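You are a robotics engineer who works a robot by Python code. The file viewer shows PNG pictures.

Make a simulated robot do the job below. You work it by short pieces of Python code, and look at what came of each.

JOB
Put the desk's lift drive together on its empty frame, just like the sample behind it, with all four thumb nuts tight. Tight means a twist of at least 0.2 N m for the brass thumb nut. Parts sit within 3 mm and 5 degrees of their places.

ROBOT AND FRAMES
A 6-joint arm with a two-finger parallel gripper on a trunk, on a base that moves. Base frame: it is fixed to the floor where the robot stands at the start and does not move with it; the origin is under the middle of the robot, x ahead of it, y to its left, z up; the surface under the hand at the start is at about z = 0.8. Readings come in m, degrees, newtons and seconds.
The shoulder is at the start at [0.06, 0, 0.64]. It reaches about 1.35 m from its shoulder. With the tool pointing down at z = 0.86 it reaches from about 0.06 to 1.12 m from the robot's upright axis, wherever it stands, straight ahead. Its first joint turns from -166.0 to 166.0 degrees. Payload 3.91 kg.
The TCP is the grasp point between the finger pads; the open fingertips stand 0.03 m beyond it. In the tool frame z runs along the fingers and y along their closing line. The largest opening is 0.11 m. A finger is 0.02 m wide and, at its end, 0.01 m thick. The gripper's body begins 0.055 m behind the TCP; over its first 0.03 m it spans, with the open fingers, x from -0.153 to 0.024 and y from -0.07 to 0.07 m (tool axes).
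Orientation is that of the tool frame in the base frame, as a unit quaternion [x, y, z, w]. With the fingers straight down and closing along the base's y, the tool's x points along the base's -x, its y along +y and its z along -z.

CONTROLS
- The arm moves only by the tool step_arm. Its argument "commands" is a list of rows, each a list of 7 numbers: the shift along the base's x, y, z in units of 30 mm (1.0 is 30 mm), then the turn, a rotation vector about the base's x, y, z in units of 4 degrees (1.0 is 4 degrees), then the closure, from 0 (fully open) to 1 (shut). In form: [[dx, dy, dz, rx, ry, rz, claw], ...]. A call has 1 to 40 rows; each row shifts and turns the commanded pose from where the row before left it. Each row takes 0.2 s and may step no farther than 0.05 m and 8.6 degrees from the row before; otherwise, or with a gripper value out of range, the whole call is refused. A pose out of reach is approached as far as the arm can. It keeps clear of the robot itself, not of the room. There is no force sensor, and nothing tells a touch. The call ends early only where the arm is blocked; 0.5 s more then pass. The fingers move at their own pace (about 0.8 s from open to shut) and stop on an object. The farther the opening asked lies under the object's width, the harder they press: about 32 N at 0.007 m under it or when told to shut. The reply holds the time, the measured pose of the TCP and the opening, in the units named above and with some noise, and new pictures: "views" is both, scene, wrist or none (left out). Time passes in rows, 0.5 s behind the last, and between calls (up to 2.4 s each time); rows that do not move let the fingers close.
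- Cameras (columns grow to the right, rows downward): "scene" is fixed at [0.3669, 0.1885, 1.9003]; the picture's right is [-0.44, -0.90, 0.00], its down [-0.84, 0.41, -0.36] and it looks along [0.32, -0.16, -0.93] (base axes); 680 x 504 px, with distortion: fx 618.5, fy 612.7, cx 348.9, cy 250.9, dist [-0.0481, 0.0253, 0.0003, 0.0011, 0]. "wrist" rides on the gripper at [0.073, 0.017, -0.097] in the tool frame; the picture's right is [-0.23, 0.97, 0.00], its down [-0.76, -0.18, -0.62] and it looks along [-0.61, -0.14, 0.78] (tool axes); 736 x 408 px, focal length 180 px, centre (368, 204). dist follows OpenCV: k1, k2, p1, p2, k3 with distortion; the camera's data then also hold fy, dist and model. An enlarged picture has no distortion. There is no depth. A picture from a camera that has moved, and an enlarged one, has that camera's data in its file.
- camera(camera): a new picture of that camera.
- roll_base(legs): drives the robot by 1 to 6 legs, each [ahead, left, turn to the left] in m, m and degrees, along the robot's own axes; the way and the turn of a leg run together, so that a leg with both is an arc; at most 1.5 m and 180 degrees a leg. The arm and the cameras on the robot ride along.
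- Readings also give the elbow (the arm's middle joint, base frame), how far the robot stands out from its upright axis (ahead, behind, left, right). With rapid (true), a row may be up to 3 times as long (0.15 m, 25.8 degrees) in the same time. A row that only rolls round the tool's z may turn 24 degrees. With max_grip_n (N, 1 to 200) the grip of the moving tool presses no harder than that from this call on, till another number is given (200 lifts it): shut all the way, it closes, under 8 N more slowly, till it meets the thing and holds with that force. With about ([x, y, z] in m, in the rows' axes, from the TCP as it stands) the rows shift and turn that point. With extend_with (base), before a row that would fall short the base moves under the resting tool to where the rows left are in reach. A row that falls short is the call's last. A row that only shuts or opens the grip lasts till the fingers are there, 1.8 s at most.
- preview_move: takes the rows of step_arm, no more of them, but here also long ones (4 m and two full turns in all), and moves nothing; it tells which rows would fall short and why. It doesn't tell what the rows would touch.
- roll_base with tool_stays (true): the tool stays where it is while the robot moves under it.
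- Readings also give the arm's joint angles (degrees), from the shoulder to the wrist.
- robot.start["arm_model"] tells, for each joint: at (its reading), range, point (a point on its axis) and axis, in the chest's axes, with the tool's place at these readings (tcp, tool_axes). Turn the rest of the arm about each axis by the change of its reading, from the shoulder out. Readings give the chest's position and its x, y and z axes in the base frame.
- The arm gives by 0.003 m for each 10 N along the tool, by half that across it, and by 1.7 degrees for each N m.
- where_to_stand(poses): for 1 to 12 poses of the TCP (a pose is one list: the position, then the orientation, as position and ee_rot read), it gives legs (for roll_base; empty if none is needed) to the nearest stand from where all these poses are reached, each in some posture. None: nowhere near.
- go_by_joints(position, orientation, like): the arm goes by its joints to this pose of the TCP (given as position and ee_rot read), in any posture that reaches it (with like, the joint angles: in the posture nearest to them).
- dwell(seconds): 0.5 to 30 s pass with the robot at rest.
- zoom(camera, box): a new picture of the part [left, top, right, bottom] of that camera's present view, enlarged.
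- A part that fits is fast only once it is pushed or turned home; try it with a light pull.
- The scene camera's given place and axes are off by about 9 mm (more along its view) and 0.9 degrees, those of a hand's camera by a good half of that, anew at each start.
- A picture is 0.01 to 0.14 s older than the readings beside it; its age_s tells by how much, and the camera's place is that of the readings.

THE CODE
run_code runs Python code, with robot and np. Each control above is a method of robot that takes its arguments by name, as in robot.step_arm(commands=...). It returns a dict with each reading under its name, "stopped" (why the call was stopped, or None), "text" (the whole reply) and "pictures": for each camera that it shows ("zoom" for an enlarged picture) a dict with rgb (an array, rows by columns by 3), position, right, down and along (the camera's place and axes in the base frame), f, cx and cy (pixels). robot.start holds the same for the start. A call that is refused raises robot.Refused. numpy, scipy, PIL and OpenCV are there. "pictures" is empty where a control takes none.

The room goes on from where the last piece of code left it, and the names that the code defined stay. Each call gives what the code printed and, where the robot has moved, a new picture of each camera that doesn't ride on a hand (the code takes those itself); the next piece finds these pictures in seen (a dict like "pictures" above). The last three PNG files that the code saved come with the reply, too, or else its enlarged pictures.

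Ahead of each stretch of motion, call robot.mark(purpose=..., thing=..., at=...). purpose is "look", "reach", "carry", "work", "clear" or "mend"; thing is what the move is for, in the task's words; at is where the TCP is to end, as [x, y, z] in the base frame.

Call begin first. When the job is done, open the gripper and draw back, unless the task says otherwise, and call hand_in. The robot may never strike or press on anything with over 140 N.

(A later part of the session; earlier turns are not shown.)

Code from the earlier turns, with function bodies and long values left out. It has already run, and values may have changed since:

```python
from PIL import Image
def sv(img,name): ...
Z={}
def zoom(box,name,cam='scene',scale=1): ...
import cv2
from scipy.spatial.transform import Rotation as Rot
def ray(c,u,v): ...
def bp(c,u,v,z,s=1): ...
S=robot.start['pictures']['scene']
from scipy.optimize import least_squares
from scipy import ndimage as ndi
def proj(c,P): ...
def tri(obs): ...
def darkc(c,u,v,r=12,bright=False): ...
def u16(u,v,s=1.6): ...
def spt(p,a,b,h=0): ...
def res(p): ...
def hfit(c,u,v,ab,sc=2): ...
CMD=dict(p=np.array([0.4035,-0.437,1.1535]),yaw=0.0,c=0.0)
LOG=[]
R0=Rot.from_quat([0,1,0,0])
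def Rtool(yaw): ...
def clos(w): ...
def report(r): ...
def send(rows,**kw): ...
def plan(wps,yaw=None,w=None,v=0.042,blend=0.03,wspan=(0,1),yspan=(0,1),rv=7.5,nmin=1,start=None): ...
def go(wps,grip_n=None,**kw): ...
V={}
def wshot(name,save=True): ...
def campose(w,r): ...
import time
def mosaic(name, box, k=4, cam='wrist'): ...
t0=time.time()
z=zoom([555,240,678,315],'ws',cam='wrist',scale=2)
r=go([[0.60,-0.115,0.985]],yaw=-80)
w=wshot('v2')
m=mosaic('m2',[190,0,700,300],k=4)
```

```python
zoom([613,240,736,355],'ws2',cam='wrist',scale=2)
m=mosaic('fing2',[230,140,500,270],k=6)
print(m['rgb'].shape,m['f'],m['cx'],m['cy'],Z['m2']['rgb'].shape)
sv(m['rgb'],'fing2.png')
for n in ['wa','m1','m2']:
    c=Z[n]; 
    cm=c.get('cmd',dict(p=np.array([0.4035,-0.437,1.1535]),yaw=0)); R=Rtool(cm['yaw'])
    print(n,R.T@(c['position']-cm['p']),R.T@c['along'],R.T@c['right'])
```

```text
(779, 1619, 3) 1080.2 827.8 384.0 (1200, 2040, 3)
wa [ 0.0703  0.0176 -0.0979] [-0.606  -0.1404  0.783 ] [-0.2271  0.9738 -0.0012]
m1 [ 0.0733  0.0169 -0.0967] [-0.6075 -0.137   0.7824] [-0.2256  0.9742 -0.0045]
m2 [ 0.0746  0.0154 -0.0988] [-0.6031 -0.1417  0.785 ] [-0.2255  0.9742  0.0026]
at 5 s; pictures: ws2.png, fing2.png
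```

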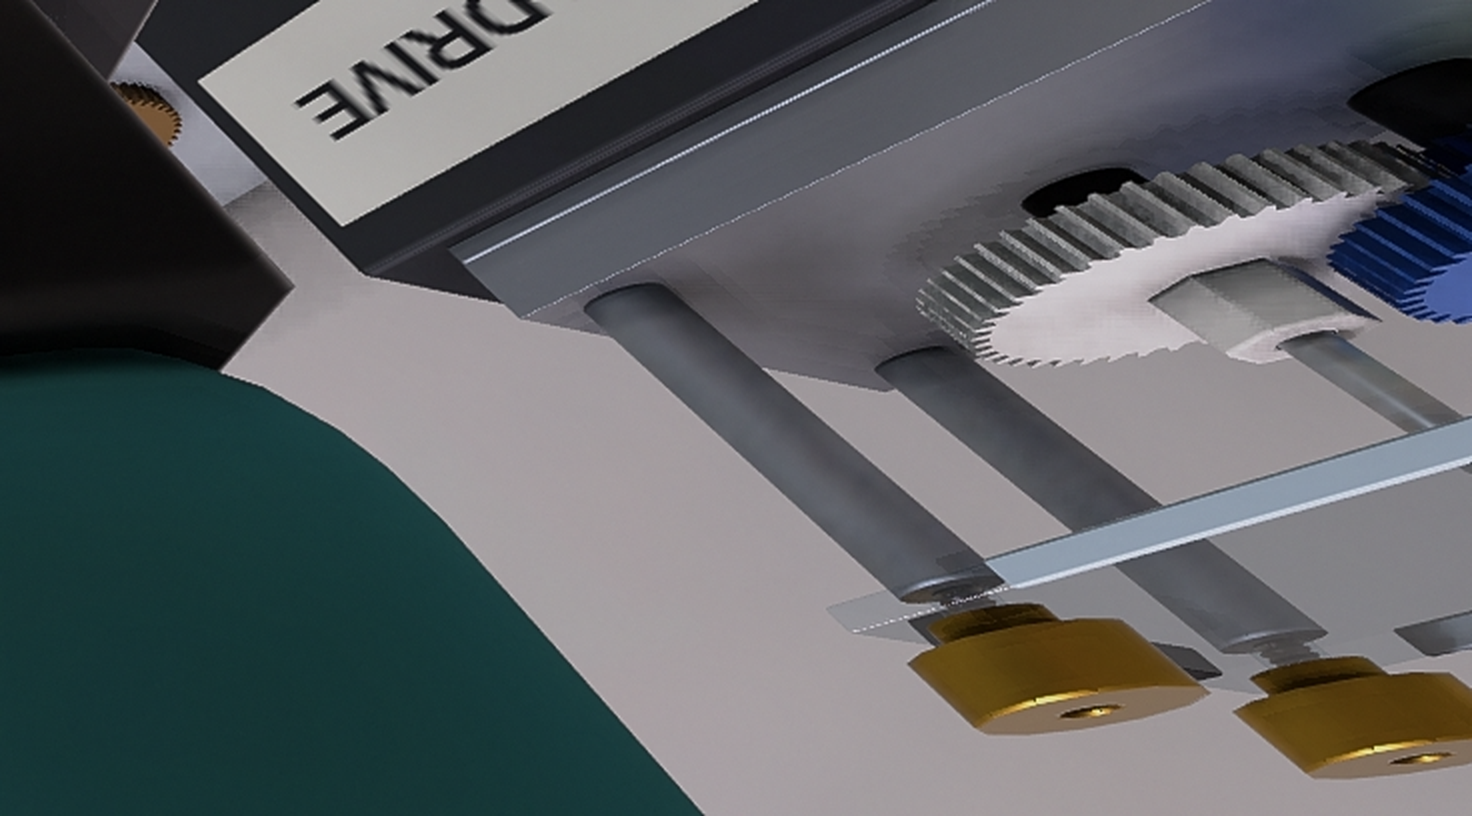

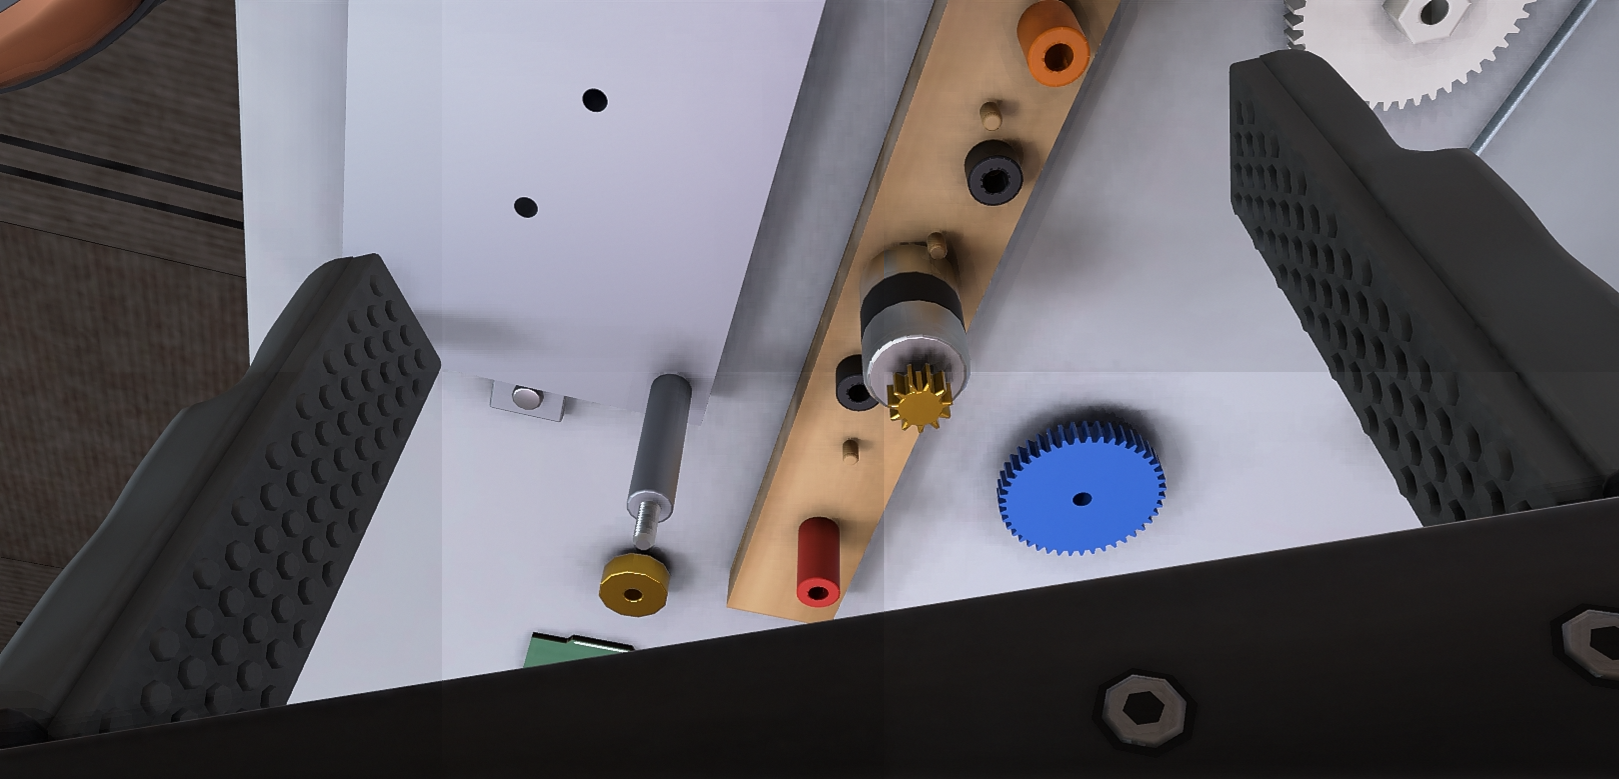

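```python
lib='''
def RC(c): return np.stack([c['right'],c['down'],c['along']],1).astype(float)
def orth(R):
    U,_,Vt=np.linalg.svd(R);return U@Vt
def pj(c,P,pose=None):
    t,R=pose if pose is not None else c['pose']
    q=(np.atleast_2d(P)-t)@R
    return np.stack([c['f']*q[:,0]/q[:,2]+c['cx']-.5,c['f']*q[:,1]/q[:,2]+c['cy']-.5],1)
def nrm(c,u,v): return np.array([(u+.5-c['cx'])/c['f'],(v+.5-c['cy'])/c['f']])
def bpz(c,u,v,z,pose=None):
    t,R=pose if pose is not None else c['pose']
    d=R@np.r_[nrm(c,u,v),1];return t+d*(z-t[2])/d[2]
def rect(c,P,half,res,pose=None,ang=0):
    n=int(half/res);g=np.arange(-n,n+1)*res
    a,b=np.meshgrid(g,-g);ca,sa=np.cos(np.radians(ang)),np.sin(np.radians(ang))
    Q=np.stack([P[0]+a*ca-b*sa,P[1]+a*sa+b*ca,np.full(a.shape,P[2])],-1).reshape(-1,3)
    uv=pj(c,Q,pose).reshape(2*n+1,2*n+1,2).astype(np.float32)
    return cv2.remap(c['rgb'],uv[...,0],uv[...,1],cv2.INTER_CUBIC),n
def circ(c,P,r,search=0.001,rtol=0.12,pose=None,sign=0,arc=None,res=None,sig=None):
    # centre of a level circle near P, found in the picture rectified onto its plane
    res=res or max(r/60,0.00004);im,n=rect(c,P,r*(1+rtol)+search+max(0.001,r*0.3),res,pose)
    t,R=pose if pose is not None else c['pose']
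    px=((P-t)@R[:,2])/c['f']/res
    g=ndi.gaussian_filter(im.astype(float),(sig or max(1,px*0.5),)*2+(0,))
    gy,gx=np.gradient(g,axis=(0,1))
    th=np.linspace(0,2*np.pi,90,endpoint=False) if arc is None else np.radians(np.linspace(arc[0],arc[1],90))
    cs,sn=np.cos(th),-np.sin(th)
    def sc(p):
        x=p[0]+p[2]*cs;y=p[1]+p[2]*sn
        d=np.stack([ndi.map_coordinates(gx[...,k],[y,x],order=1)*cs+ndi.map_coordinates(gy[...,k],[y,x],order=1)*sn for k in range(3)],1)
        e=np.linalg.norm(d,axis=1) if sign==0 else np.clip(sign*d.sum(1),0,None)
        return -np.mean(np.sqrt(e+1e-3))
    s=search/res;rr=r/res;st=max(1.5,px*0.6,s/6)
    gr=np.arange(-s,s+.1,st);gr-=gr.mean()
    cand=[(n+a,n+b,q) for a in gr for b in gr for q in (rr*np.array([1-rtol*.7,1,1+rtol*.7]) if rtol>0.03 else [rr])]
    best=min(cand,key=sc)
    from scipy.optimize import minimize
    o=minimize(lambda p:sc(p)+10*max(0,abs(p[2]/rr-1)-rtol),best,method='Nelder-Mead',options=dict(xatol=.02,fatol=1e-5,initial_simplex=np.array(best)+np.r_[np.zeros((1,3)),np.diag([1.5,1.5,min(1.5,rr*rtol*.5+.01)])]))
    x,y,q=o.x;C=np.array([P[0]+(x-n)*res,P[1]-(y-n)*res,P[2]])
    k=160/im.shape[0];vis=cv2.resize(im,(160,160),interpolation=cv2.INTER_AREA)
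    for a in th[::5]: cv2.circle(vis,(int(round(((x+q*np.cos(a)+.5)*k-.5)*16)),int(round(((y-q*np.sin(a)+.5)*k-.5)*16))),12,(255,0,255),-1,cv2.LINE_AA,4)
    return dict(P=C,r=q*res,uv=pj(c,C,pose)[0],vis=vis,score=-o.fun)
def montage(items,name,cols=9):
    T=[]
    for lab,im in items:
        im=im.copy();cv2.putText(im,lab,(2,12),cv2.FONT_HERSHEY_SIMPLEX,0.42,(0,255,0),1,cv2.LINE_AA);T.append(im)
    cols=min(cols,len(T))
    while len(T)%cols:T.append(np.zeros_like(T[0]))
    sv(np.vstack([np.hstack(T[i:i+cols]) for i in range(0,len(T),cols)]),name)
'''
exec(lib)
OBS=[]
def add(view,img,s,d,sig=1.5):
    for k,(u,v) in d.items():
        u,v=u16(u,v,s);OBS.append(dict(view=view,img=img,pt=k,uv=np.array([u,v]),sig=sig))
add('S','frame',1,dict(h1=(229.2,311.95),h2=(299.83,331.27),h3=(366.2,298.92),h4=(445.74,317.66)))
add('S','f2',2,dict(pBR=(1065,157),pFR=(1194,739),cFR=(1160,921),h2=(214,696),h3=(426,593),h4=(680,653)))
add('S','fl',1.6,dict(pBL=(722,60),pFL=(795,550),cBL=(621,117),cFL=(702,707),nutD=(254,544),h1=(1046,333)))
add('S','r2',1.6,dict(a1=(182,385),a2=(404,363),a3=(623,343),a4=(844,321),org=(961,334)))
add('S','r1',1.6,dict(bk1=(305,403),bk2=(657,422),red=(985,327),pin=(541,347),blue=(704,64)))
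add('S','cover',1.6,dict(white=(623,665),nutB=(978,372)))
add('S','right',1.6,dict(yel=(726,674)))
add('S','mid',1,dict(nutC=(615,393)))
add('S','left',1.6,dict(green=(333,656),nutA=(681,142)))
add('w0','wa',1.6,dict(h1=(606,372),h2=(541,323),h3=(424,349),h4=(343,296),pFL=(1072,295),pBL=(839,573),pBR=(208,504),pFR=(351,203),cFL=(938,206),cFR=(227,110),nutD=(1042,351)))
add('w0','wb',1.6,dict(yel=(398,461),blue=(681,383),nutB=(710,531),nutC=(561,87),red=(674,258),org=(1068,297),a4=(1170,326)))
add('w0','wc',1.6,dict(green=(665,178),nutA=(66,418)))
add('w1','m1',1,dict(h1=(620,105),h2=(508,134),h3=(419,247),h4=(309,279),pFR=(143,279),pBR=(272,537),pBL=(1044,55),a1=(1274,126),a2=(1090,227),a3=(930,316),a4=(786,394),org=(657,439),bk1=(542,492),bk2=(353,569),red=(228,680),pin=(480,569),white=(736,569),blue=(359,733),yel=(202,901),nutC=(61,621),cFR=(92,262)))
add('w2','m2',1,dict(h1=(590,443),h2=(536,528),h3=(556,626),h4=(510,698),pFL=(353,116),pBL=(769,271),pBR=(590,921),a2=(1055,206),a3=(968,397),a4=(901,546),org=(865,597),bk1=(823,680),red=(705,955),pin=(773,831),white=(1116,567),blue=(881,892),nutC=(582,956),cFL=(405,73),cBL=(807,231)))
VIEW={'w0':dict(cmd=dict(p=np.array([0.4035,-0.437,1.1535]),yaw=0.),cam=Z['wa'],r=robot.start),'w1':dict(cmd=Z['m1']['cmd'],cam=Z['m1'],r=LOG[0][1]),'w2':dict(cmd=Z['m2']['cmd'],cam=Z['m2'],r=LOG[1][1])}
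tm0=np.array([0.073,0.017,-0.097])
Rm0=orth(sum(Rtool(v['cmd']['yaw']).T@RC(v['cam']) for v in VIEW.values()))
print(Rm0)
FING=[('fing2',(1229,66),(0.01,0.055,0.03)),('fing2',(1231,205),(-0.01,0.055,0.03)),('fing2',(377,254),(0.01,-0.055,0.03)),('fing2',(441,364),(-0.01,-0.055,0.03))]
for im,uv,P in FING: print(uv,pj(Z[im],np.array(P),(tm0,Rm0)))
def rv(x): return Rot.from_rotvec(x).as_matrix()
PT={}
def BA(usefing=True,verbose=True):
    global MOUNT,SPOSE,OFF
    names=sorted({o['pt'] for o in OBS});vs=list(VIEW)
    for n in names:
        if n not in PT: PT[n]=tri([(Z[o['img']],*o['uv']) for o in OBS if o['pt']==n])[0]
    nv=len(vs);pi={n:i for i,n in enumerate(names)}
    RS=orth(RC(S));xy=np.array([nrm(Z[o['img']],*o['uv']) for o in OBS]);wt=np.array([Z[o['img']]['f']/o['sig'] for o in OBS])
    vi=np.array([(['S']+vs).index(o['view']) for o in OBS]);pidx=np.array([pi[o['pt']] for o in OBS])
    def unpack(x):
        sp=(S['position']+x[:3],rv(x[3:6])@RS);mt=(tm0+x[6:9],rv(x[9:12])@Rm0);off=x[12:15];ps=[sp];tl=[]
        for i,v in enumerate(vs):
            d=x[15+6*i:21+6*i];cm=VIEW[v]['cmd'];Rt=rv(d[3:])@Rtool(cm['yaw']);tt=cm['p']+off+d[:3]
            ps.append((tt+Rt@mt[0],Rt@mt[1]));tl.append((tt,Rt))
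        return sp,mt,off,ps,tl,x[15+6*nv:].reshape(-1,3)
    def res(x):
        sp,mt,off,ps,tl,P=unpack(x)
        T=np.array([p[0] for p in ps])[vi];R=np.array([p[1] for p in ps])[vi]
        q=np.einsum('ni,nij->nj',P[pidx]-T,R)
        out=[((q[:,:2]/q[:,2:]-xy)*wt[:,None]).ravel(),x[:3]/0.009,x[3:6]/0.012,x[6:9]/0.004,x[9:12]/0.008,off/0.002]
        for i,v in enumerate(vs):
            d=x[15+6*i:21+6*i];out+=[d[:3]/0.0008,d[3:]/0.002]
            out.append((tl[i][0]-np.array(VIEW[v]['r']['position']))/0.0015)
            out.append((tl[i][0]+tl[i][1]@tm0-VIEW[v]['cam']['position'])/0.0015)
        if usefing:
            for im,uv,Pf in FING: out.append((pj(Z[im],np.array(Pf),mt)[0]-uv)/3)
        for a,b in LEVEL: out.append([(P[pi[a],2]-P[pi[b],2])/0.0001])
        return np.concatenate(out)
    x0=np.r_[np.zeros(15+6*nv),np.concatenate([PT[n] for n in names])]
    s=least_squares(res,x0,loss='soft_l1',f_scale=2,x_scale=0.001)
    sp,mt,off,ps,tl,P=unpack(s.x);MOUNT=mt;SPOSE=sp;OFF=off
    for n in names: PT[n]=P[pi[n]].copy()
    for o in OBS: Z[o['img']]['pose']=ps[(['S']+vs).index(o['view'])]
    for i,v in enumerate(vs): VIEW[v]['pose']=ps[i+1];VIEW[v]['tool']=tl[i]
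    e=s.fun[:2*len(OBS)].reshape(-1,2)*np.array([o['sig'] for o in OBS])[:,None]
    for o,k in zip(OBS,e): o['e']=k
    print('rms px',np.sqrt((e**2).mean()),'worst',[(o['img'],o['pt'],o['e'].round(1)) for o in sorted(OBS,key=lambda o:-np.linalg.norm(o['e']))[:5]])
    print('scene',s.x[:3]*1000,np.degrees(s.x[3:6]));print('mount',s.x[6:9]*1000,np.degrees(s.x[9:12]),'off',off*1000)
    for i,v in enumerate(vs): print(v,s.x[15+6*i:18+6*i]*1000,np.degrees(s.x[18+6*i:21+6*i]))
    print('fing',[(pj(Z[im],np.array(Pf),mt)[0]-uv).round(1) for im,uv,Pf in FING])
    if verbose:
        for n in names: print(n,PT[n])
LEVEL=[('h1','h2'),('h1','h3'),('h1','h4'),('h1','cFL'),('h1','cFR'),('h1','cBL'),('pFL','pFR'),('pFL','pBR'),('pFL','pBL'),('a1','a2'),('a1','a3'),('a1','a4'),('nutC','nutD'),('nutC','nutB')]
BA(False,False);BA(True)
```

```text
[[-0.2261 -0.763  -0.6055]
 [ 0.9741 -0.1778 -0.1397]
 [-0.001  -0.6214  0.7835]]
(1229, 66) [[1244.6009   76.5784]]
(1231, 205) [[1243.4271  216.4303]]
(377, 254) [[417.5721 251.5028]]
(441, 364) [[479.18   364.6536]]
rms px 0.4010657427803008 worst [('r1', 'pin', array([ 1.4, -0.7])), ('wa', 'cFR', array([-0.1, -1.2])), ('wb', 'nutB', array([-0.3,  1.1])), ('m1', 'pBR', array([ 0.6, -1. ])), ('wa', 'pFL', array([-0.8,  0.7]))]
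scene [-4.4379  0.8093 -3.0128] [0.3079 0.568  0.4009]
mount [-4.1728  1.5373 -0.566 ] [-0.0332  0.0467  0.3068] off [-0.3487  1.0532  0.5202]
w0 [ 0.4927 -0.2764  0.0311] [-0.0177  0.0505 -0.0334]
w1 [ 0.1348  0.066  -0.2698] [ 0.0038 -0.0596 -0.0127]
w2 [-0.7256  0.3796  0.3239] [0.0297 0.0095 0.0338]
fing [array([  3.5, -21.9]), array([  2.2, -16.5]), array([ 20.4, -25.2]), array([ 20.9, -19.2])]
rms px 0.39811264264811835 worst [('r1', 'pin', array([ 1.3, -0.7])), ('wa', 'pFL', array([-0.9,  0.8])), ('wa', 'cFR', array([-0.1, -1.1])), ('wa', 'pBL', array([-0.7,  0.8])), ('f2', 'cFR', array([-0.1, -1.1]))]
scene [-2.6341  1.9752 -7.4512] [0.3316 0.5304 0.2056]
mount [-3.9698  3.4966  3.96  ] [-0.0208  0.0236  0.5037] off [-0.3441  1.0352  0.5375]
w0 [ 0.705  -0.3475  0.0403] [-0.0266  0.0313 -0.0537]
w1 [ 0.0642 -0.08   -0.2537] [ 0.     -0.0576 -0.0256]
w2 [-0.8697  0.622   0.3007] [0.0542 0.0104 0.0308]
fing [array([-0.3, -3.9]), array([-0.7,  3.2]), array([-0.6, -2.7]), array([3.2, 3.7])]
a1 [ 0.7002 -0.002   0.8627]
a2 [ 0.6864 -0.0397  0.8627]
a3 [ 0.6726 -0.0771  0.8627]
a4 [ 0.6587 -0.1147  0.8627]
bk1 [ 0.6426 -0.1773  0.8254]
bk2 [ 0.6049 -0.2461  0.823 ]
blue [ 0.6775 -0.3046  0.8158]
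cBL [ 0.6346 -0.0403  0.8139]
cFL [ 0.5303 -0.0021  0.8139]
cFR [ 0.4478 -0.2268  0.8139]
green [0.942  0.3599 0.815 ]
h1 [ 0.5636 -0.0909  0.8139]
h2 [ 0.54   -0.1168  0.8139]
h3 [ 0.5399 -0.1537  0.8139]
h4 [ 0.5148 -0.1836  0.8139]
nutA [1.0859 0.1727 0.8108]
nutB [ 0.7896 -0.2901  0.8112]
nutC [ 0.5156 -0.3484  0.8112]
nutD [0.5927 0.0562 0.8112]
org [ 0.6547 -0.141   0.8354]
pBL [ 0.6195 -0.047   0.8792]
pBR [ 0.5454 -0.2503  0.8792]
pFL [ 0.5369 -0.0171  0.8792]
pFR [ 0.4627 -0.2198  0.8792]
pin [ 0.6195 -0.2132  0.8725]
red [ 0.5873 -0.3135  0.8445]
white [ 0.749  -0.1429  0.8164]
yel [ 0.6933 -0.4498  0.8157]
at 5 s; pictures: none, as the robot has not moved
```

```python
RAD=dict(h1=.0032,h2=.0032,h3=.0032,h4=.0032,a1=.0019,a2=.0019,a3=.0019,a4=.0019,pFL=.002,pFR=.002,pBL=.002,pBR=.002,org=.0033,red=.0033,blue=.0032,yel=.0032,green=.0032,white=.0032,nutA=.003,nutB=.003,nutC=.003,nutD=.003,bk1=.0075,bk2=.0075)
items=[]
for o in OBS:
    if o['pt'] in RAD and o['img'] not in('frame',):
        c=Z[o['img']];P=bpz(c,*o['uv'],PT[o['pt']][2])
        q=circ(c,P,RAD[o['pt']],search=0.0005,rtol=0.2)
        o['q']=q
        items.append((f"{o['img']} {o['pt']} {q['r']*1000:.2f} {np.linalg.norm(q['uv']-o['uv']):.1f}",q['vis']))
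montage(items,'mont.png',cols=10)
```

```text
at 5 s; pictures: mont.png
```

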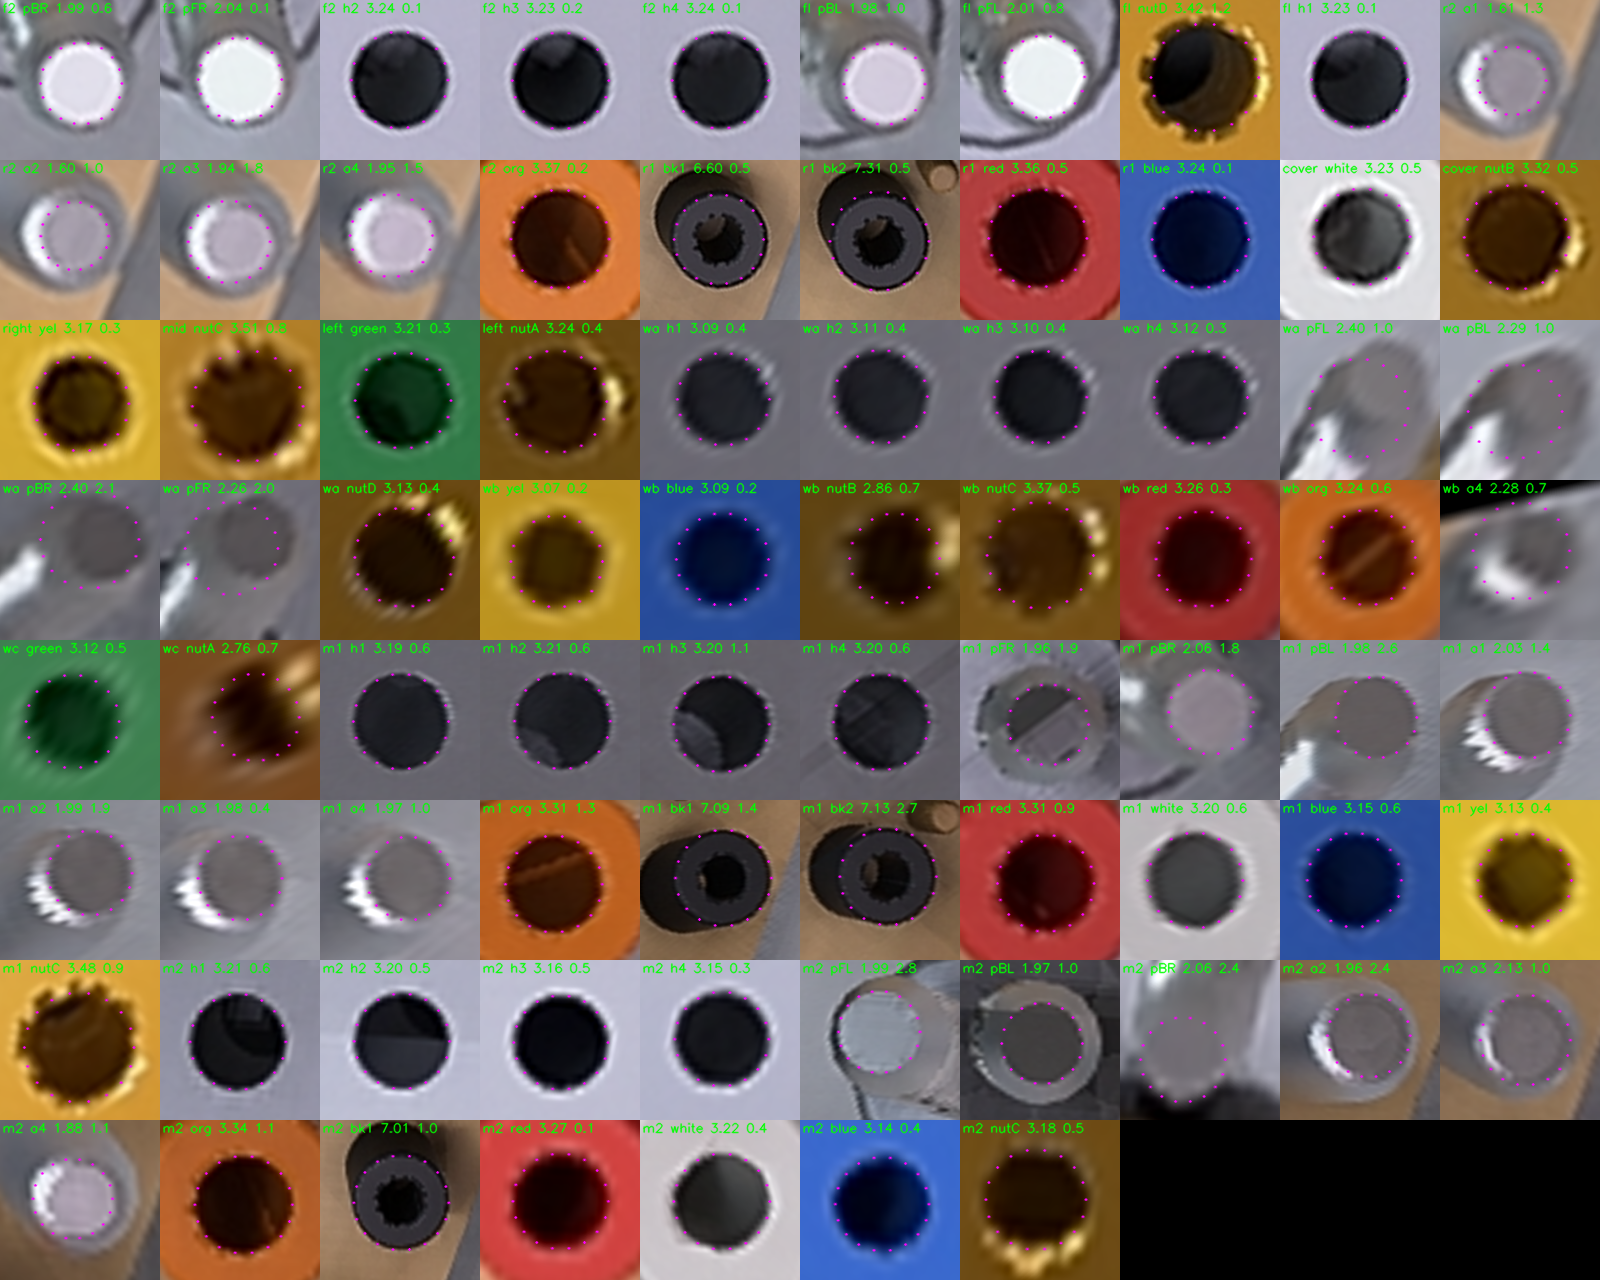

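```python
for o in OBS:
    if 'q' in o:
        p=o['pt']
        if o['img']=='wa' and p[0]=='p': o['sig']=3;continue
        if p.startswith('bk') or o['img']=='r2' and p[0]=='a' or (o['img'],p) in [('wb','a4')]: o['sig']=1.5;continue
        o['uv']=o['q']['uv'];o['sig']=0.3 if p[0]=='h' or p in('org','red','blue','yel','green','white') else 0.6
OBS=[o for o in OBS if o['img']!='frame']
BA(True,False)
YW=-110.2
def tc(P): return np.array(P,float)-OFF
a=PT['a4'];print(a)
robot.mark(purpose='reach',thing='first axle',at=[a[0],a[1],0.873])
r=go([tc([a[0],a[1],0.93]),tc([a[0],a[1],0.905])],yaw=YW,w=0.024,yspan=(0,0.8),wspan=(0,0.6))
w=wshot('v3')
m=mosaic('m3',[190,0,620,270],k=4)
sv(m['rgb'],'m3.png')
```

```text
rms px 0.4446289605066995 worst [('wa', 'pFL', array([0.8, 2.5])), ('wa', 'pFR', array([2.4, 1.1])), ('wa', 'pBL', array([-0.2,  2.4])), ('wa', 'pBR', array([1.5, 1.8])), ('r1', 'pin', array([ 1. , -0.5]))]
scene [-0.8611 -0.0713 -6.5423] [0.4334 0.6425 0.2605]
mount [-3.9812  3.4627  3.9147] [-0.0067  0.0458  0.4474] off [-0.3752  1.0906  0.5328]
w0 [ 0.8674 -0.4026  0.1248] [-0.0101  0.0044 -0.0399]
w1 [-0.1966  0.1353 -0.2922] [ 0.0143 -0.155  -0.0565]
w2 [-0.6818  0.4397  0.2506] [0.1327 0.1119 0.0636]
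fing [array([-0.3, -3.4]), array([-0.8,  3.7]), array([-0.6, -3.1]), array([3. , 3.4])]
[ 0.6583 -0.1143  0.8634]
t 6.9 pos [ 0.6576 -0.1115  0.908 ] d(mm) [-1.1  3.9  3.5] rot err [ 0.16 -0.03 -0.16] open 0.0238 q [10.8, 2.2, 0.0, 104.8, 0.2, 72.9, 99.5]
at 7 s; pictures: scene, v3.png, m3.png
```

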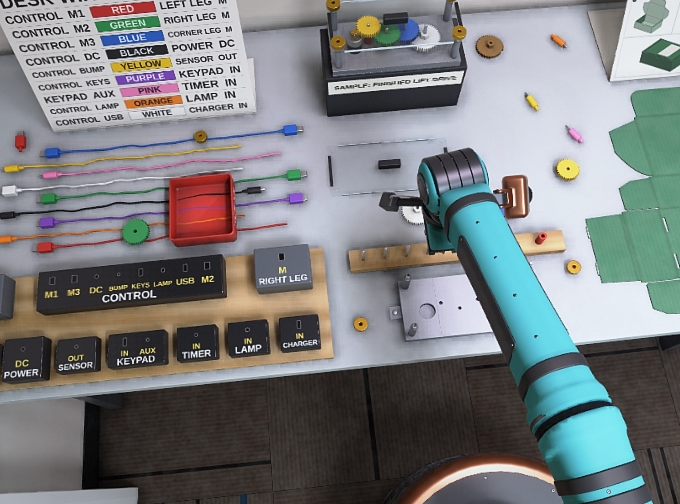

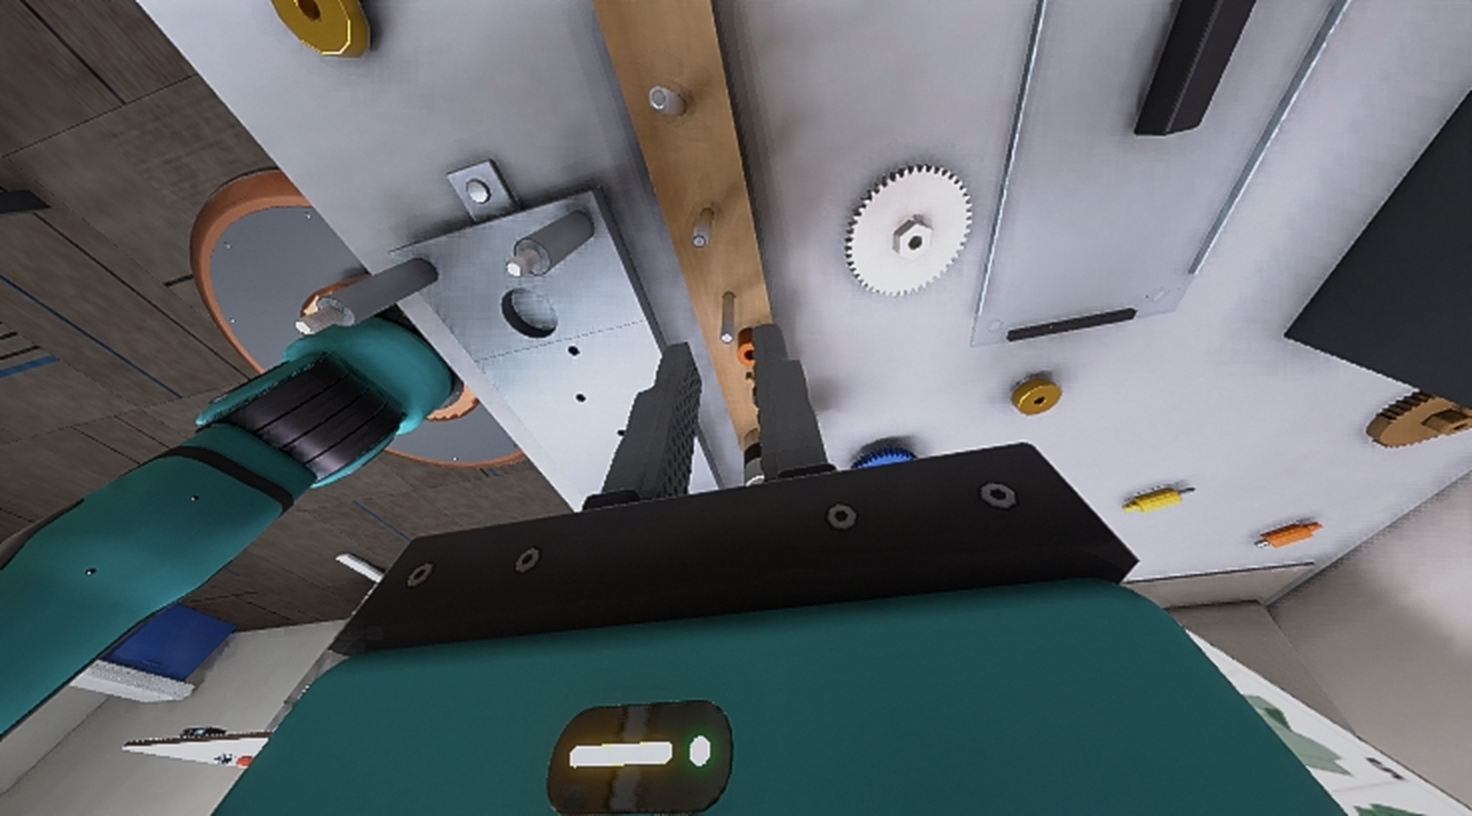

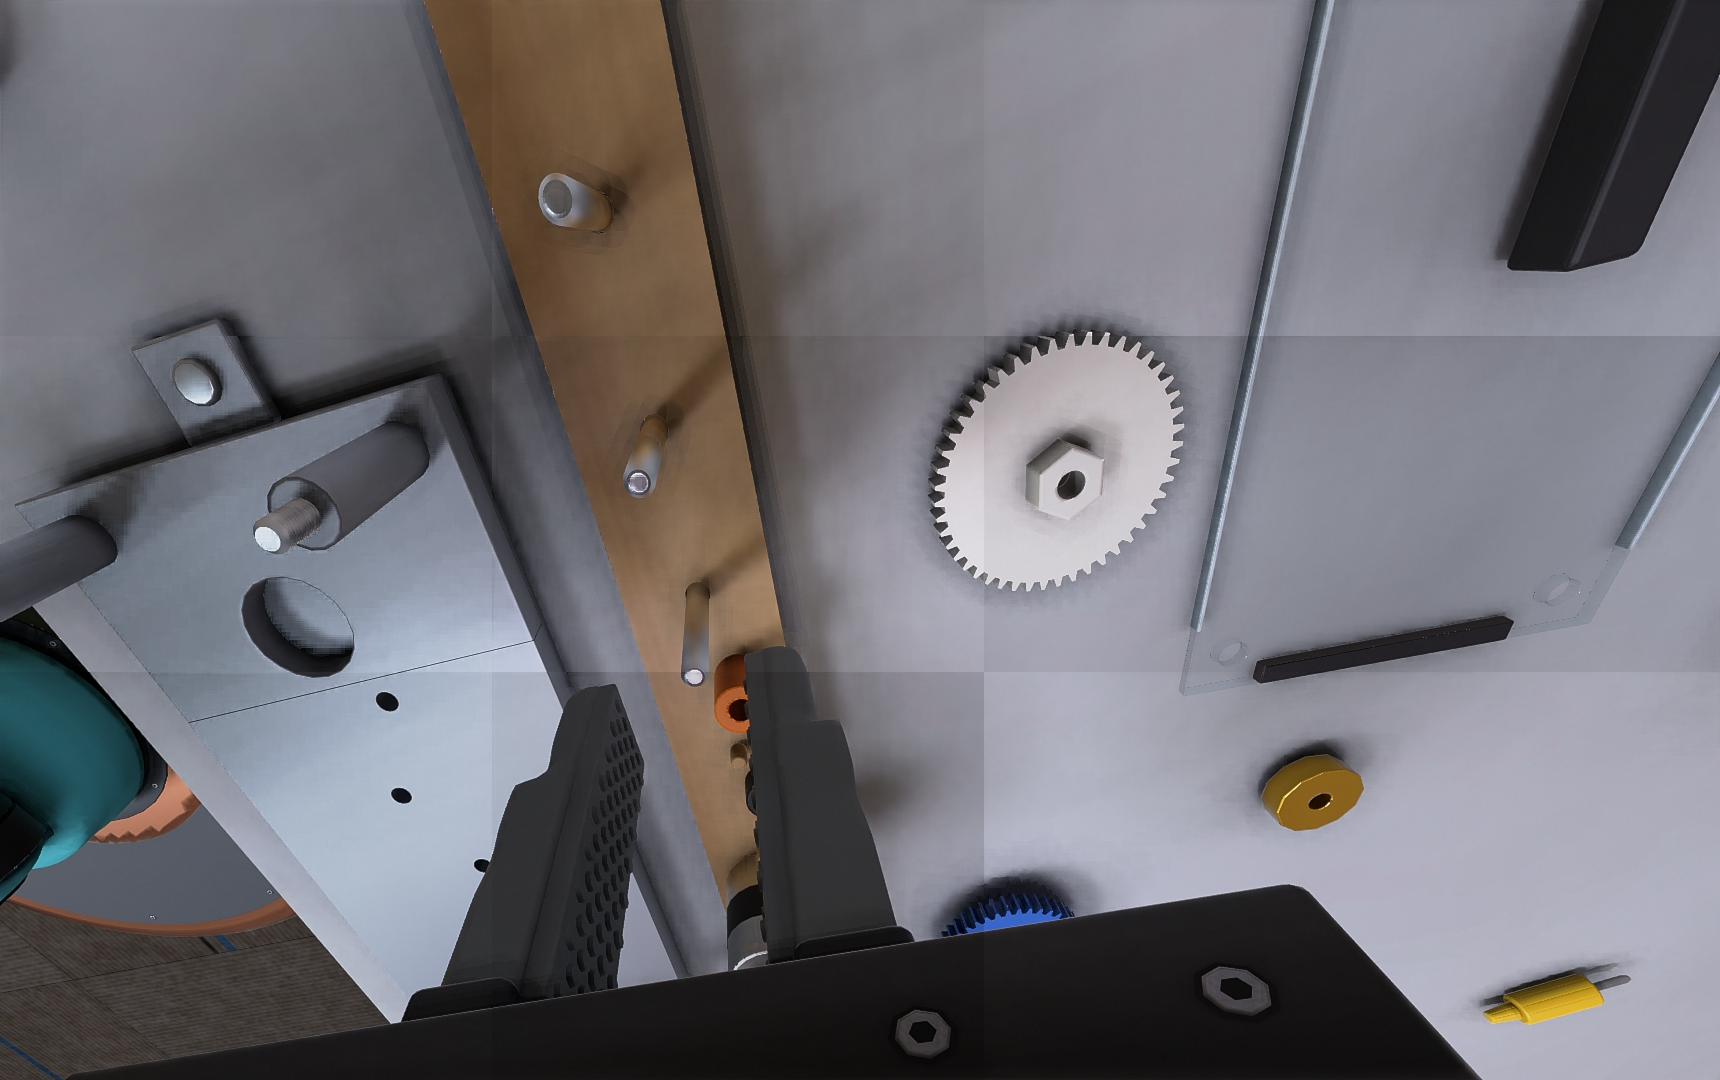

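```python
def predpose(cm=None):
    cm=cm or CMD;Rt=Rtool(cm['yaw']);return (cm['p']+OFF+Rt@MOUNT[0],Rt@MOUNT[1])
def addview(vn,img,d,sig=None,search=0.0006):
    c=Z[img];c['pose']=predpose(c['cmd']);VIEW[vn]=dict(cmd=c['cmd'],cam=c,r=CMD['r']);items=[]
    for k,(u,v) in d.items():
        o=dict(view=vn,img=img,pt=k,uv=np.array([u,v],float),sig=1.5)
        if k in RAD:
            q=circ(c,bpz(c,u,v,PT[k][2]),RAD[k],search=search,rtol=0.15);o['uv']=q['uv'];o['sig']=0.3 if k[0]=='h' or k in('white','org','red','blue','yel','green') else 0.6
            items.append((f"{k} {q['r']*1000:.2f} {np.linalg.norm(q['uv']-(u,v)):.1f}",q['vis']))
        OBS.append(o)
    montage(items,'mont.png',cols=10)
addview('w3','m3',dict(h1=(387,701),h2=(401,795),pBL=(266,538),a2=(555,197),a3=(637,482),a4=(694,677),white=(1070,485),nutB=(1320,801),cFL=(16,505)))
FING+= [('m3',(615,685),(0.01,-0.0119,0.03)),('m3',(644,770),(-0.01,-0.0119,0.03)),('m3',(745,656),(0.01,0.0119,0.03))]
FING=[(a,b,(np.sign(P[0])*0.0096,P[1],P[2])) for a,b,P in FING]
BA(True,True)
t,R=VIEW['w3']['tool'];print('a4 in tool',R.T@(PT['a4']-t))
```

```text
rms px 0.42957517920407 worst [('wa', 'pFL', array([0.7, 2.4])), ('wa', 'pBL', array([-0.1,  2.4])), ('wa', 'pFR', array([2. , 1.1])), ('wa', 'pBR', array([1.3, 1.8])), ('m3', 'cFL', array([-1.3,  0.3]))]
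scene [-0.4311  0.3359 -6.7787] [0.4238 0.6873 0.2594]
mount [-4.1541  3.6496  4.1419] [0.0402 0.0919 0.4797] off [-0.4881  1.2781  0.793 ]
w0 [ 0.7634 -0.6056 -0.0852] [ 0.0062  0.0318 -0.0217]
w1 [-0.2541  0.0093 -0.792 ] [ 0.0053 -0.132  -0.0304]
w2 [-0.7768  0.4081 -0.5601] [0.0974 0.1164 0.0983]
w3 [0.1844 0.3657 3.4027] [ 0.0137 -0.0021 -0.0786]
fing [array([0.1, 0.1]), array([-0.5,  1.7]), array([-0.2,  0.1]), array([1. , 2.1]), array([ 3. , -1.4]), array([ 3.1, -5. ]), array([-4.5,  0.6])]
a1 [ 0.6996 -0.0016  0.8624]
a2 [ 0.6859 -0.0392  0.8624]
a3 [ 0.6721 -0.0767  0.8624]
a4 [ 0.6583 -0.1142  0.8624]
bk1 [ 0.6422 -0.1769  0.8247]
bk2 [ 0.6045 -0.2457  0.8224]
blue [ 0.6774 -0.3043  0.8145]
cBL [ 0.634  -0.04    0.8135]
cFL [ 0.5298 -0.002   0.8135]
cFR [ 0.4473 -0.2266  0.8135]
green [0.9413 0.3607 0.8138]
h1 [ 0.5631 -0.0906  0.8135]
h2 [ 0.5396 -0.1166  0.8135]
h3 [ 0.5395 -0.1536  0.8135]
h4 [ 0.5144 -0.1834  0.8135]
nutA [1.085  0.1732 0.8096]
nutB [ 0.789  -0.2894  0.8105]
nutC [ 0.5153 -0.3483  0.8105]
nutD [0.5924 0.0567 0.8105]
org [ 0.6544 -0.1408  0.8345]
pBL [ 0.6193 -0.047   0.8794]
pBR [ 0.5452 -0.2498  0.8795]
pFL [ 0.5367 -0.0168  0.8794]
pFR [ 0.4625 -0.2195  0.8794]
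pin [ 0.6193 -0.2128  0.8717]
red [ 0.5872 -0.3133  0.8436]
white [ 0.7486 -0.1423  0.8152]
yel [ 0.6933 -0.4496  0.8146]
a4 in tool [-0.0005  0.      0.0463]
at 7 s; pictures: mont.png
```

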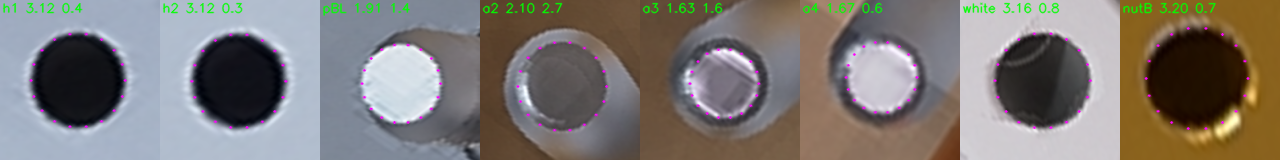

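```python
FING=[(a,b,(P[0],P[1]+np.sign(P[1])*0.00075,P[2])) for a,b,P in FING]
BA(True,False)
def zat(P,name,k=6,cam='wrist',pose=None):
    base=Z['v3'] if cam=='wrist' else S
    pose=pose or (predpose() if cam=='wrist' else SPOSE)
    u,v=pj(base,P,pose)[0]+.5;Wc,Hc=(736,408) if cam=='wrist' else (680,504);tw,th=Wc/k,Hc/k
    x=float(np.clip(u-tw/2,0,Wc-tw));y=float(np.clip(v-th/2,0,Hc-th))
    z=robot.zoom(camera=cam,box=[x,y,x+tw,y+th])['pictures']['zoom'];z['pose']=pose;z['cmd']=dict(p=CMD['p'].copy(),yaw=CMD['yaw']);Z[name]=z;return z
z=zat(PT['white'],'t',pose=VIEW['w3']['pose'])
q=circ(z,PT['white'],.0032);print((q['P']-PT['white'])*1000,z['position'],Z['m3']['position'])
z=zat(PT['h1'],'t',pose=VIEW['w3']['pose'])
q=circ(z,PT['h1'],.0032);print((q['P']-PT['h1'])*1000)
```

```text
rms px 0.43431853329095105 worst [('wa', 'pFL', array([0.7, 2.5])), ('wa', 'pBL', array([-0.1,  2.4])), ('wa', 'pFR', array([2.1, 1.1])), ('wa', 'pBR', array([1.4, 1.8])), ('m3', 'cFL', array([-1.3,  0.3]))]
scene [-0.6763  1.9279 -3.4883] [0.4264 0.6766 0.1998]
mount [-3.2745  3.9315  2.5012] [0.0325 0.0862 0.5337] off [-0.4863  1.2723  0.8384]
w0 [ 0.8102 -0.5645  0.0227] [ 0.0089  0.018  -0.0233]
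w1 [-0.1355 -0.0809 -0.7928] [ 0.0018 -0.138  -0.0368]
w2 [-0.7348  0.4057 -0.6569] [0.1016 0.1141 0.0926]
w3 [0.0027 0.4284 3.1508] [ 0.0213 -0.0033 -0.0842]
fing [array([0.5, 0.3]), array([0. , 0.1]), array([0.5, 1. ]), array([0.9, 1.5]), array([ 0.4, -0.3]), array([ 0.4, -5.1]), array([-1.1,  0.2])]
[0.0265 0.002  0.    ] [ 0.6994 -0.0527  1.0053] [ 0.6994 -0.0527  1.0053]
[-0.0249  0.0084  0.    ]
at 7 s; pictures: 079_zoom.png, 080_zoom.png
```

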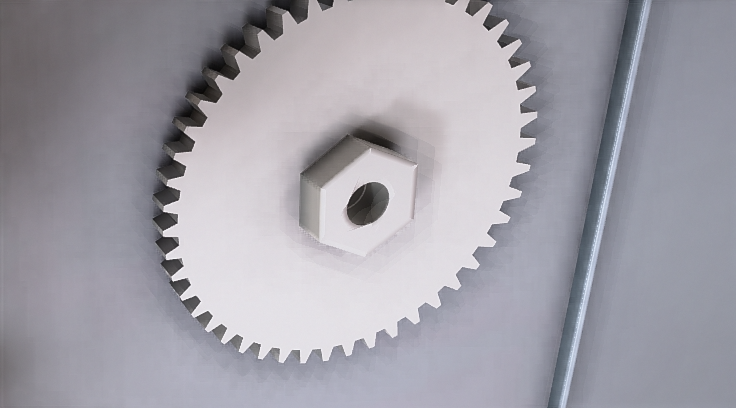

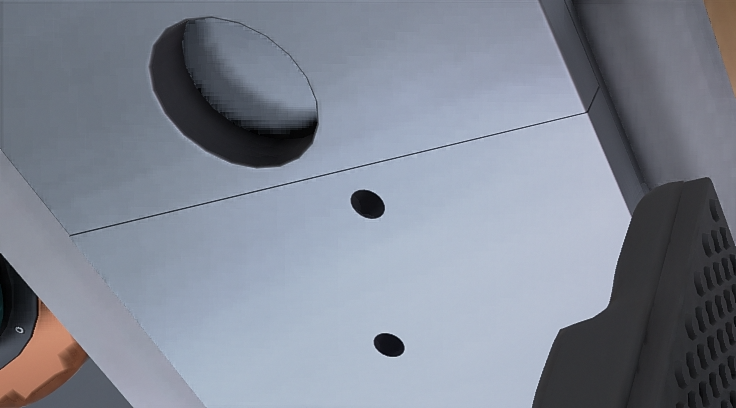

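```python
def solvepose(obs,cm,r):
    Rt0=Rtool(cm['yaw']);p0=cm['p']+OFF
    def mk(x):
        Rt=rv(x[3:])@Rt0;tt=p0+x[:3];return (tt+Rt@MOUNT[0],Rt@MOUNT[1]),(tt,Rt)
    def res(x):
        ps,tl=mk(x)
        return np.concatenate([(pj(c,P,ps)[0]-uv)/sg for c,P,uv,sg in obs]+[x[:3]/0.003,x[3:]/0.003])
    s=least_squares(res,np.zeros(6),loss='cauchy',f_scale=2,x_scale=0.001)
    s2=least_squares(res,least_squares(res,np.zeros(6),x_scale=0.001).x,loss='cauchy',f_scale=2,x_scale=0.001)
    if s2.cost<s.cost:s=s2
    cov=np.linalg.inv(s.jac.T@s.jac)
    return (*mk(s.x),s.x,[np.linalg.norm(pj(c,P,mk(s.x)[0])[0]-uv) for c,P,uv,sg in obs],np.sqrt(np.diag(cov)))
LOC=[]
def locate(names,show=True,extra=()):
    global POSE,TOOL
    pose=predpose();d=np.array(CMD['r']['position'])-CMD['p']-OFF;pose=(pose[0]+0.6*d,pose[1])
    zs={}
    for n in names:
        u,v=pj(Z['v3'],PT[n],pose)[0]
        if not(5<u<731 and 5<v<403): print(n,'out of view');continue
        for m_,z in zs.items():
            uu,vv=pj(z,PT[n],pose)[0]
            if 70<uu<666 and 70<vv<338: zs[n]=z;break
        else: zs[n]=zat(PT[n],'t',pose=pose)
    for it,sr in enumerate([0.003,0.0006]):
        obs=[];qs=[]
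        for n,z in zs.items():
            q=circ(z,PT[n],RAD[n],search=sr,rtol=0.03 if it==0 else 0.08,pose=pose,sign=SGN.get(n,0));qs.append(q)
            obs.append((z,PT[n],q['uv'],2.0 if it==0 else (0.5 if SGN.get(n) else 1.0)))
        pose,tool,x,e,sd=solvepose(obs,CMD,CMD['r'])
    POSE,TOOL=pose,tool
    LOC.append(dict(cmd=dict(p=CMD['p'].copy(),yaw=CMD['yaw']),tool=tool,pose=pose,r=CMD['r'],obs=[(n,o[0],o[2]) for n,o in zip(zs,obs)]))
    print('tool',tool[0],'dev mm',(x[:3]*1000).round(2),'deg',np.degrees(x[3:]).round(2),'sd',(sd[:3]*1000).round(2),'res',dict(zip(zs,np.round(e,1).tolist())))
    if show: montage([(f"{n} {q['r']*1000:.2f} {k:.1f}",q['vis']) for n,q,k in zip(zs,qs,e)],'mont.png',cols=10)
    return tool
SGN={n:1 for n in ['h1','h2','h3','h4','white','blue','yel','green','org','red','nutA','nutB','nutC','nutD']}
RAD.update(h1=.00317,h2=.00317,h3=.00317,h4=.00317,nutA=.00325,nutB=.00325,nutC=.00325,nutD=.00325,org=.0033,red=.0033,a1=.002,a2=.002,a3=.002,a4=.002)
def intool(P): return TOOL[1].T@(np.array(P)-TOOL[0])
r=go([CMD['p']+[0,0,-0.036]],v=0.015)
w=wshot('v4')
locate(['h1','h2','pBL','white','nutB','a2','a3'])
print(intool(PT['a4']))
z=zat(PT['a4']-[0,0,0.025],'g',k=4,pose=POSE);sv(z['rgb'],'g.png')
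```

```text
t 8.0 pos [ 0.6563 -0.1119  0.8716] d(mm) [-2.4  3.5  3.1] rot err [ 0.09  0.07 -0.16] open 0.0238 q [10.7, 2.9, 0.0, 107.8, 0.2, 69.1, 99.4]  
tool [ 0.6572 -0.1135  0.8717] dev mm [-1.07  0.65  2.44] deg [ 0.06  0.11 -0.07] sd [0.05 0.04 0.06] res {'h1': 0.0, 'h2': 0.1, 'pBL': 0.5, 'white': 0.2, 'nutB': 0.1, 'a2': 0.8, 'a3': 0.3}
[0.0004 0.0013 0.0082]
at 8 s; pictures: scene, v4.png, mont.png, g.png
```

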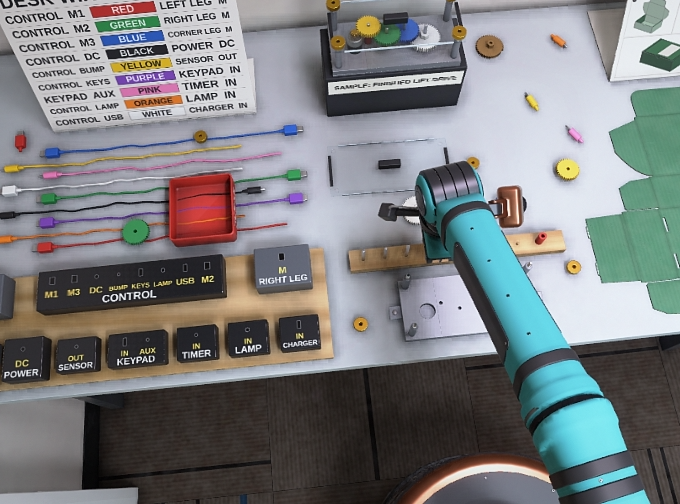

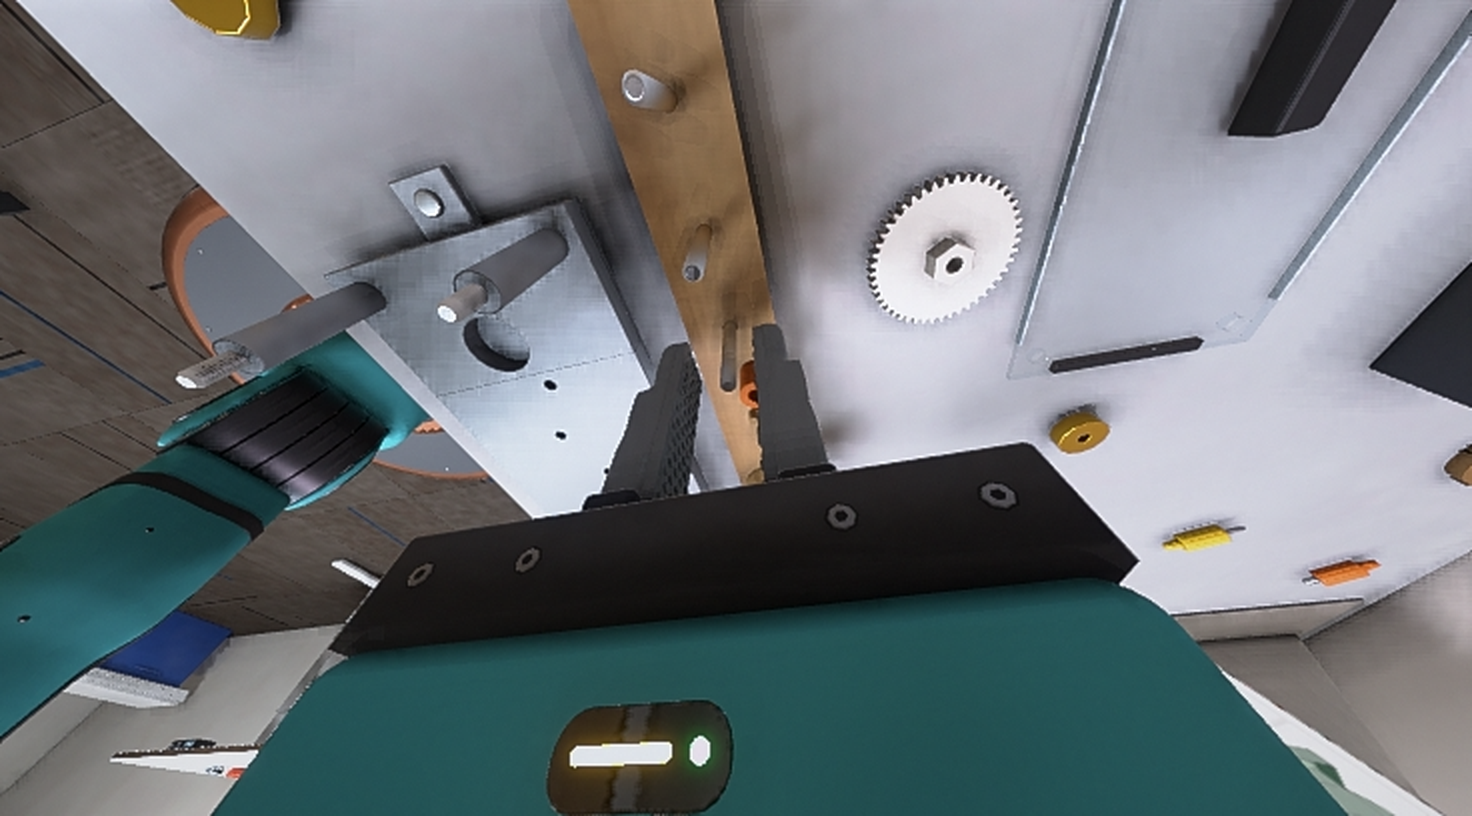

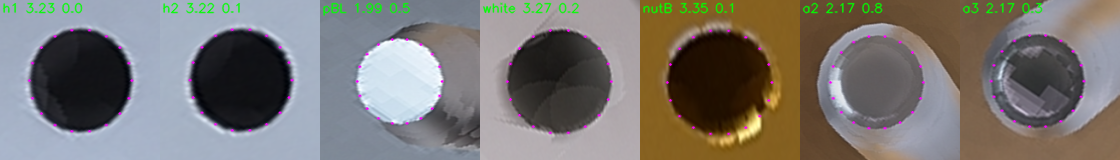

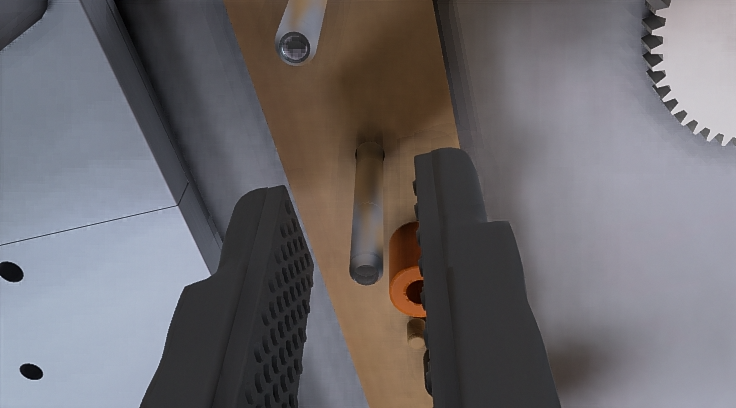

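```python
def grasp(shift=(0,0,0),wmid=None,grip_n=None,w=0.0):
    rows=[]
    s=np.array(shift,float)
    if np.linalg.norm(s)>0.0003:
        rows.append([*(s/0.03),0,0,0,CMD['c'] if wmid is None else clos(wmid)])
        rows.append([0,0,0,0,0,0,CMD['c'] if wmid is None else clos(wmid)])
    rows.append([0,0,0,0,0,0,clos(w)])
    return send(rows,**({} if grip_n is None else dict(max_grip_n=grip_n)))
d=PT['a4']-TOOL[0];d[2]=0
r=grasp(d,wmid=0.016)
locate(['h1','h2','pBL','white','nutB'],show=False)
print(intool(PT['a4']))
z=zat(PT['a4']-[0,0,0.025],'g',k=6,pose=POSE);Image.fromarray(z['rgb']).resize((1472,816),Image.LANCZOS).save('g.png')
```

```text
t 8.9 pos [ 0.6595 -0.1141  0.8707] d(mm) [-0.6  1.4  2.2] rot err [ 0.25  0.04 -0.07] open 0.0046 q [10.8, 3.1, 0.0, 107.5, 0.2, 69.3, 99.4]  
tool [ 0.6589 -0.1143  0.871 ] dev mm [-0.72 -0.07  1.72] deg [ 0.11  0.22 -0.07] sd [0.09 0.05 0.06] res {'h1': 0.1, 'h2': 0.0, 'pBL': 0.1, 'white': 0.1, 'nutB': 0.0}
[ 0.0006 -0.0005  0.0075]
at 9 s; pictures: scene, g.png
```

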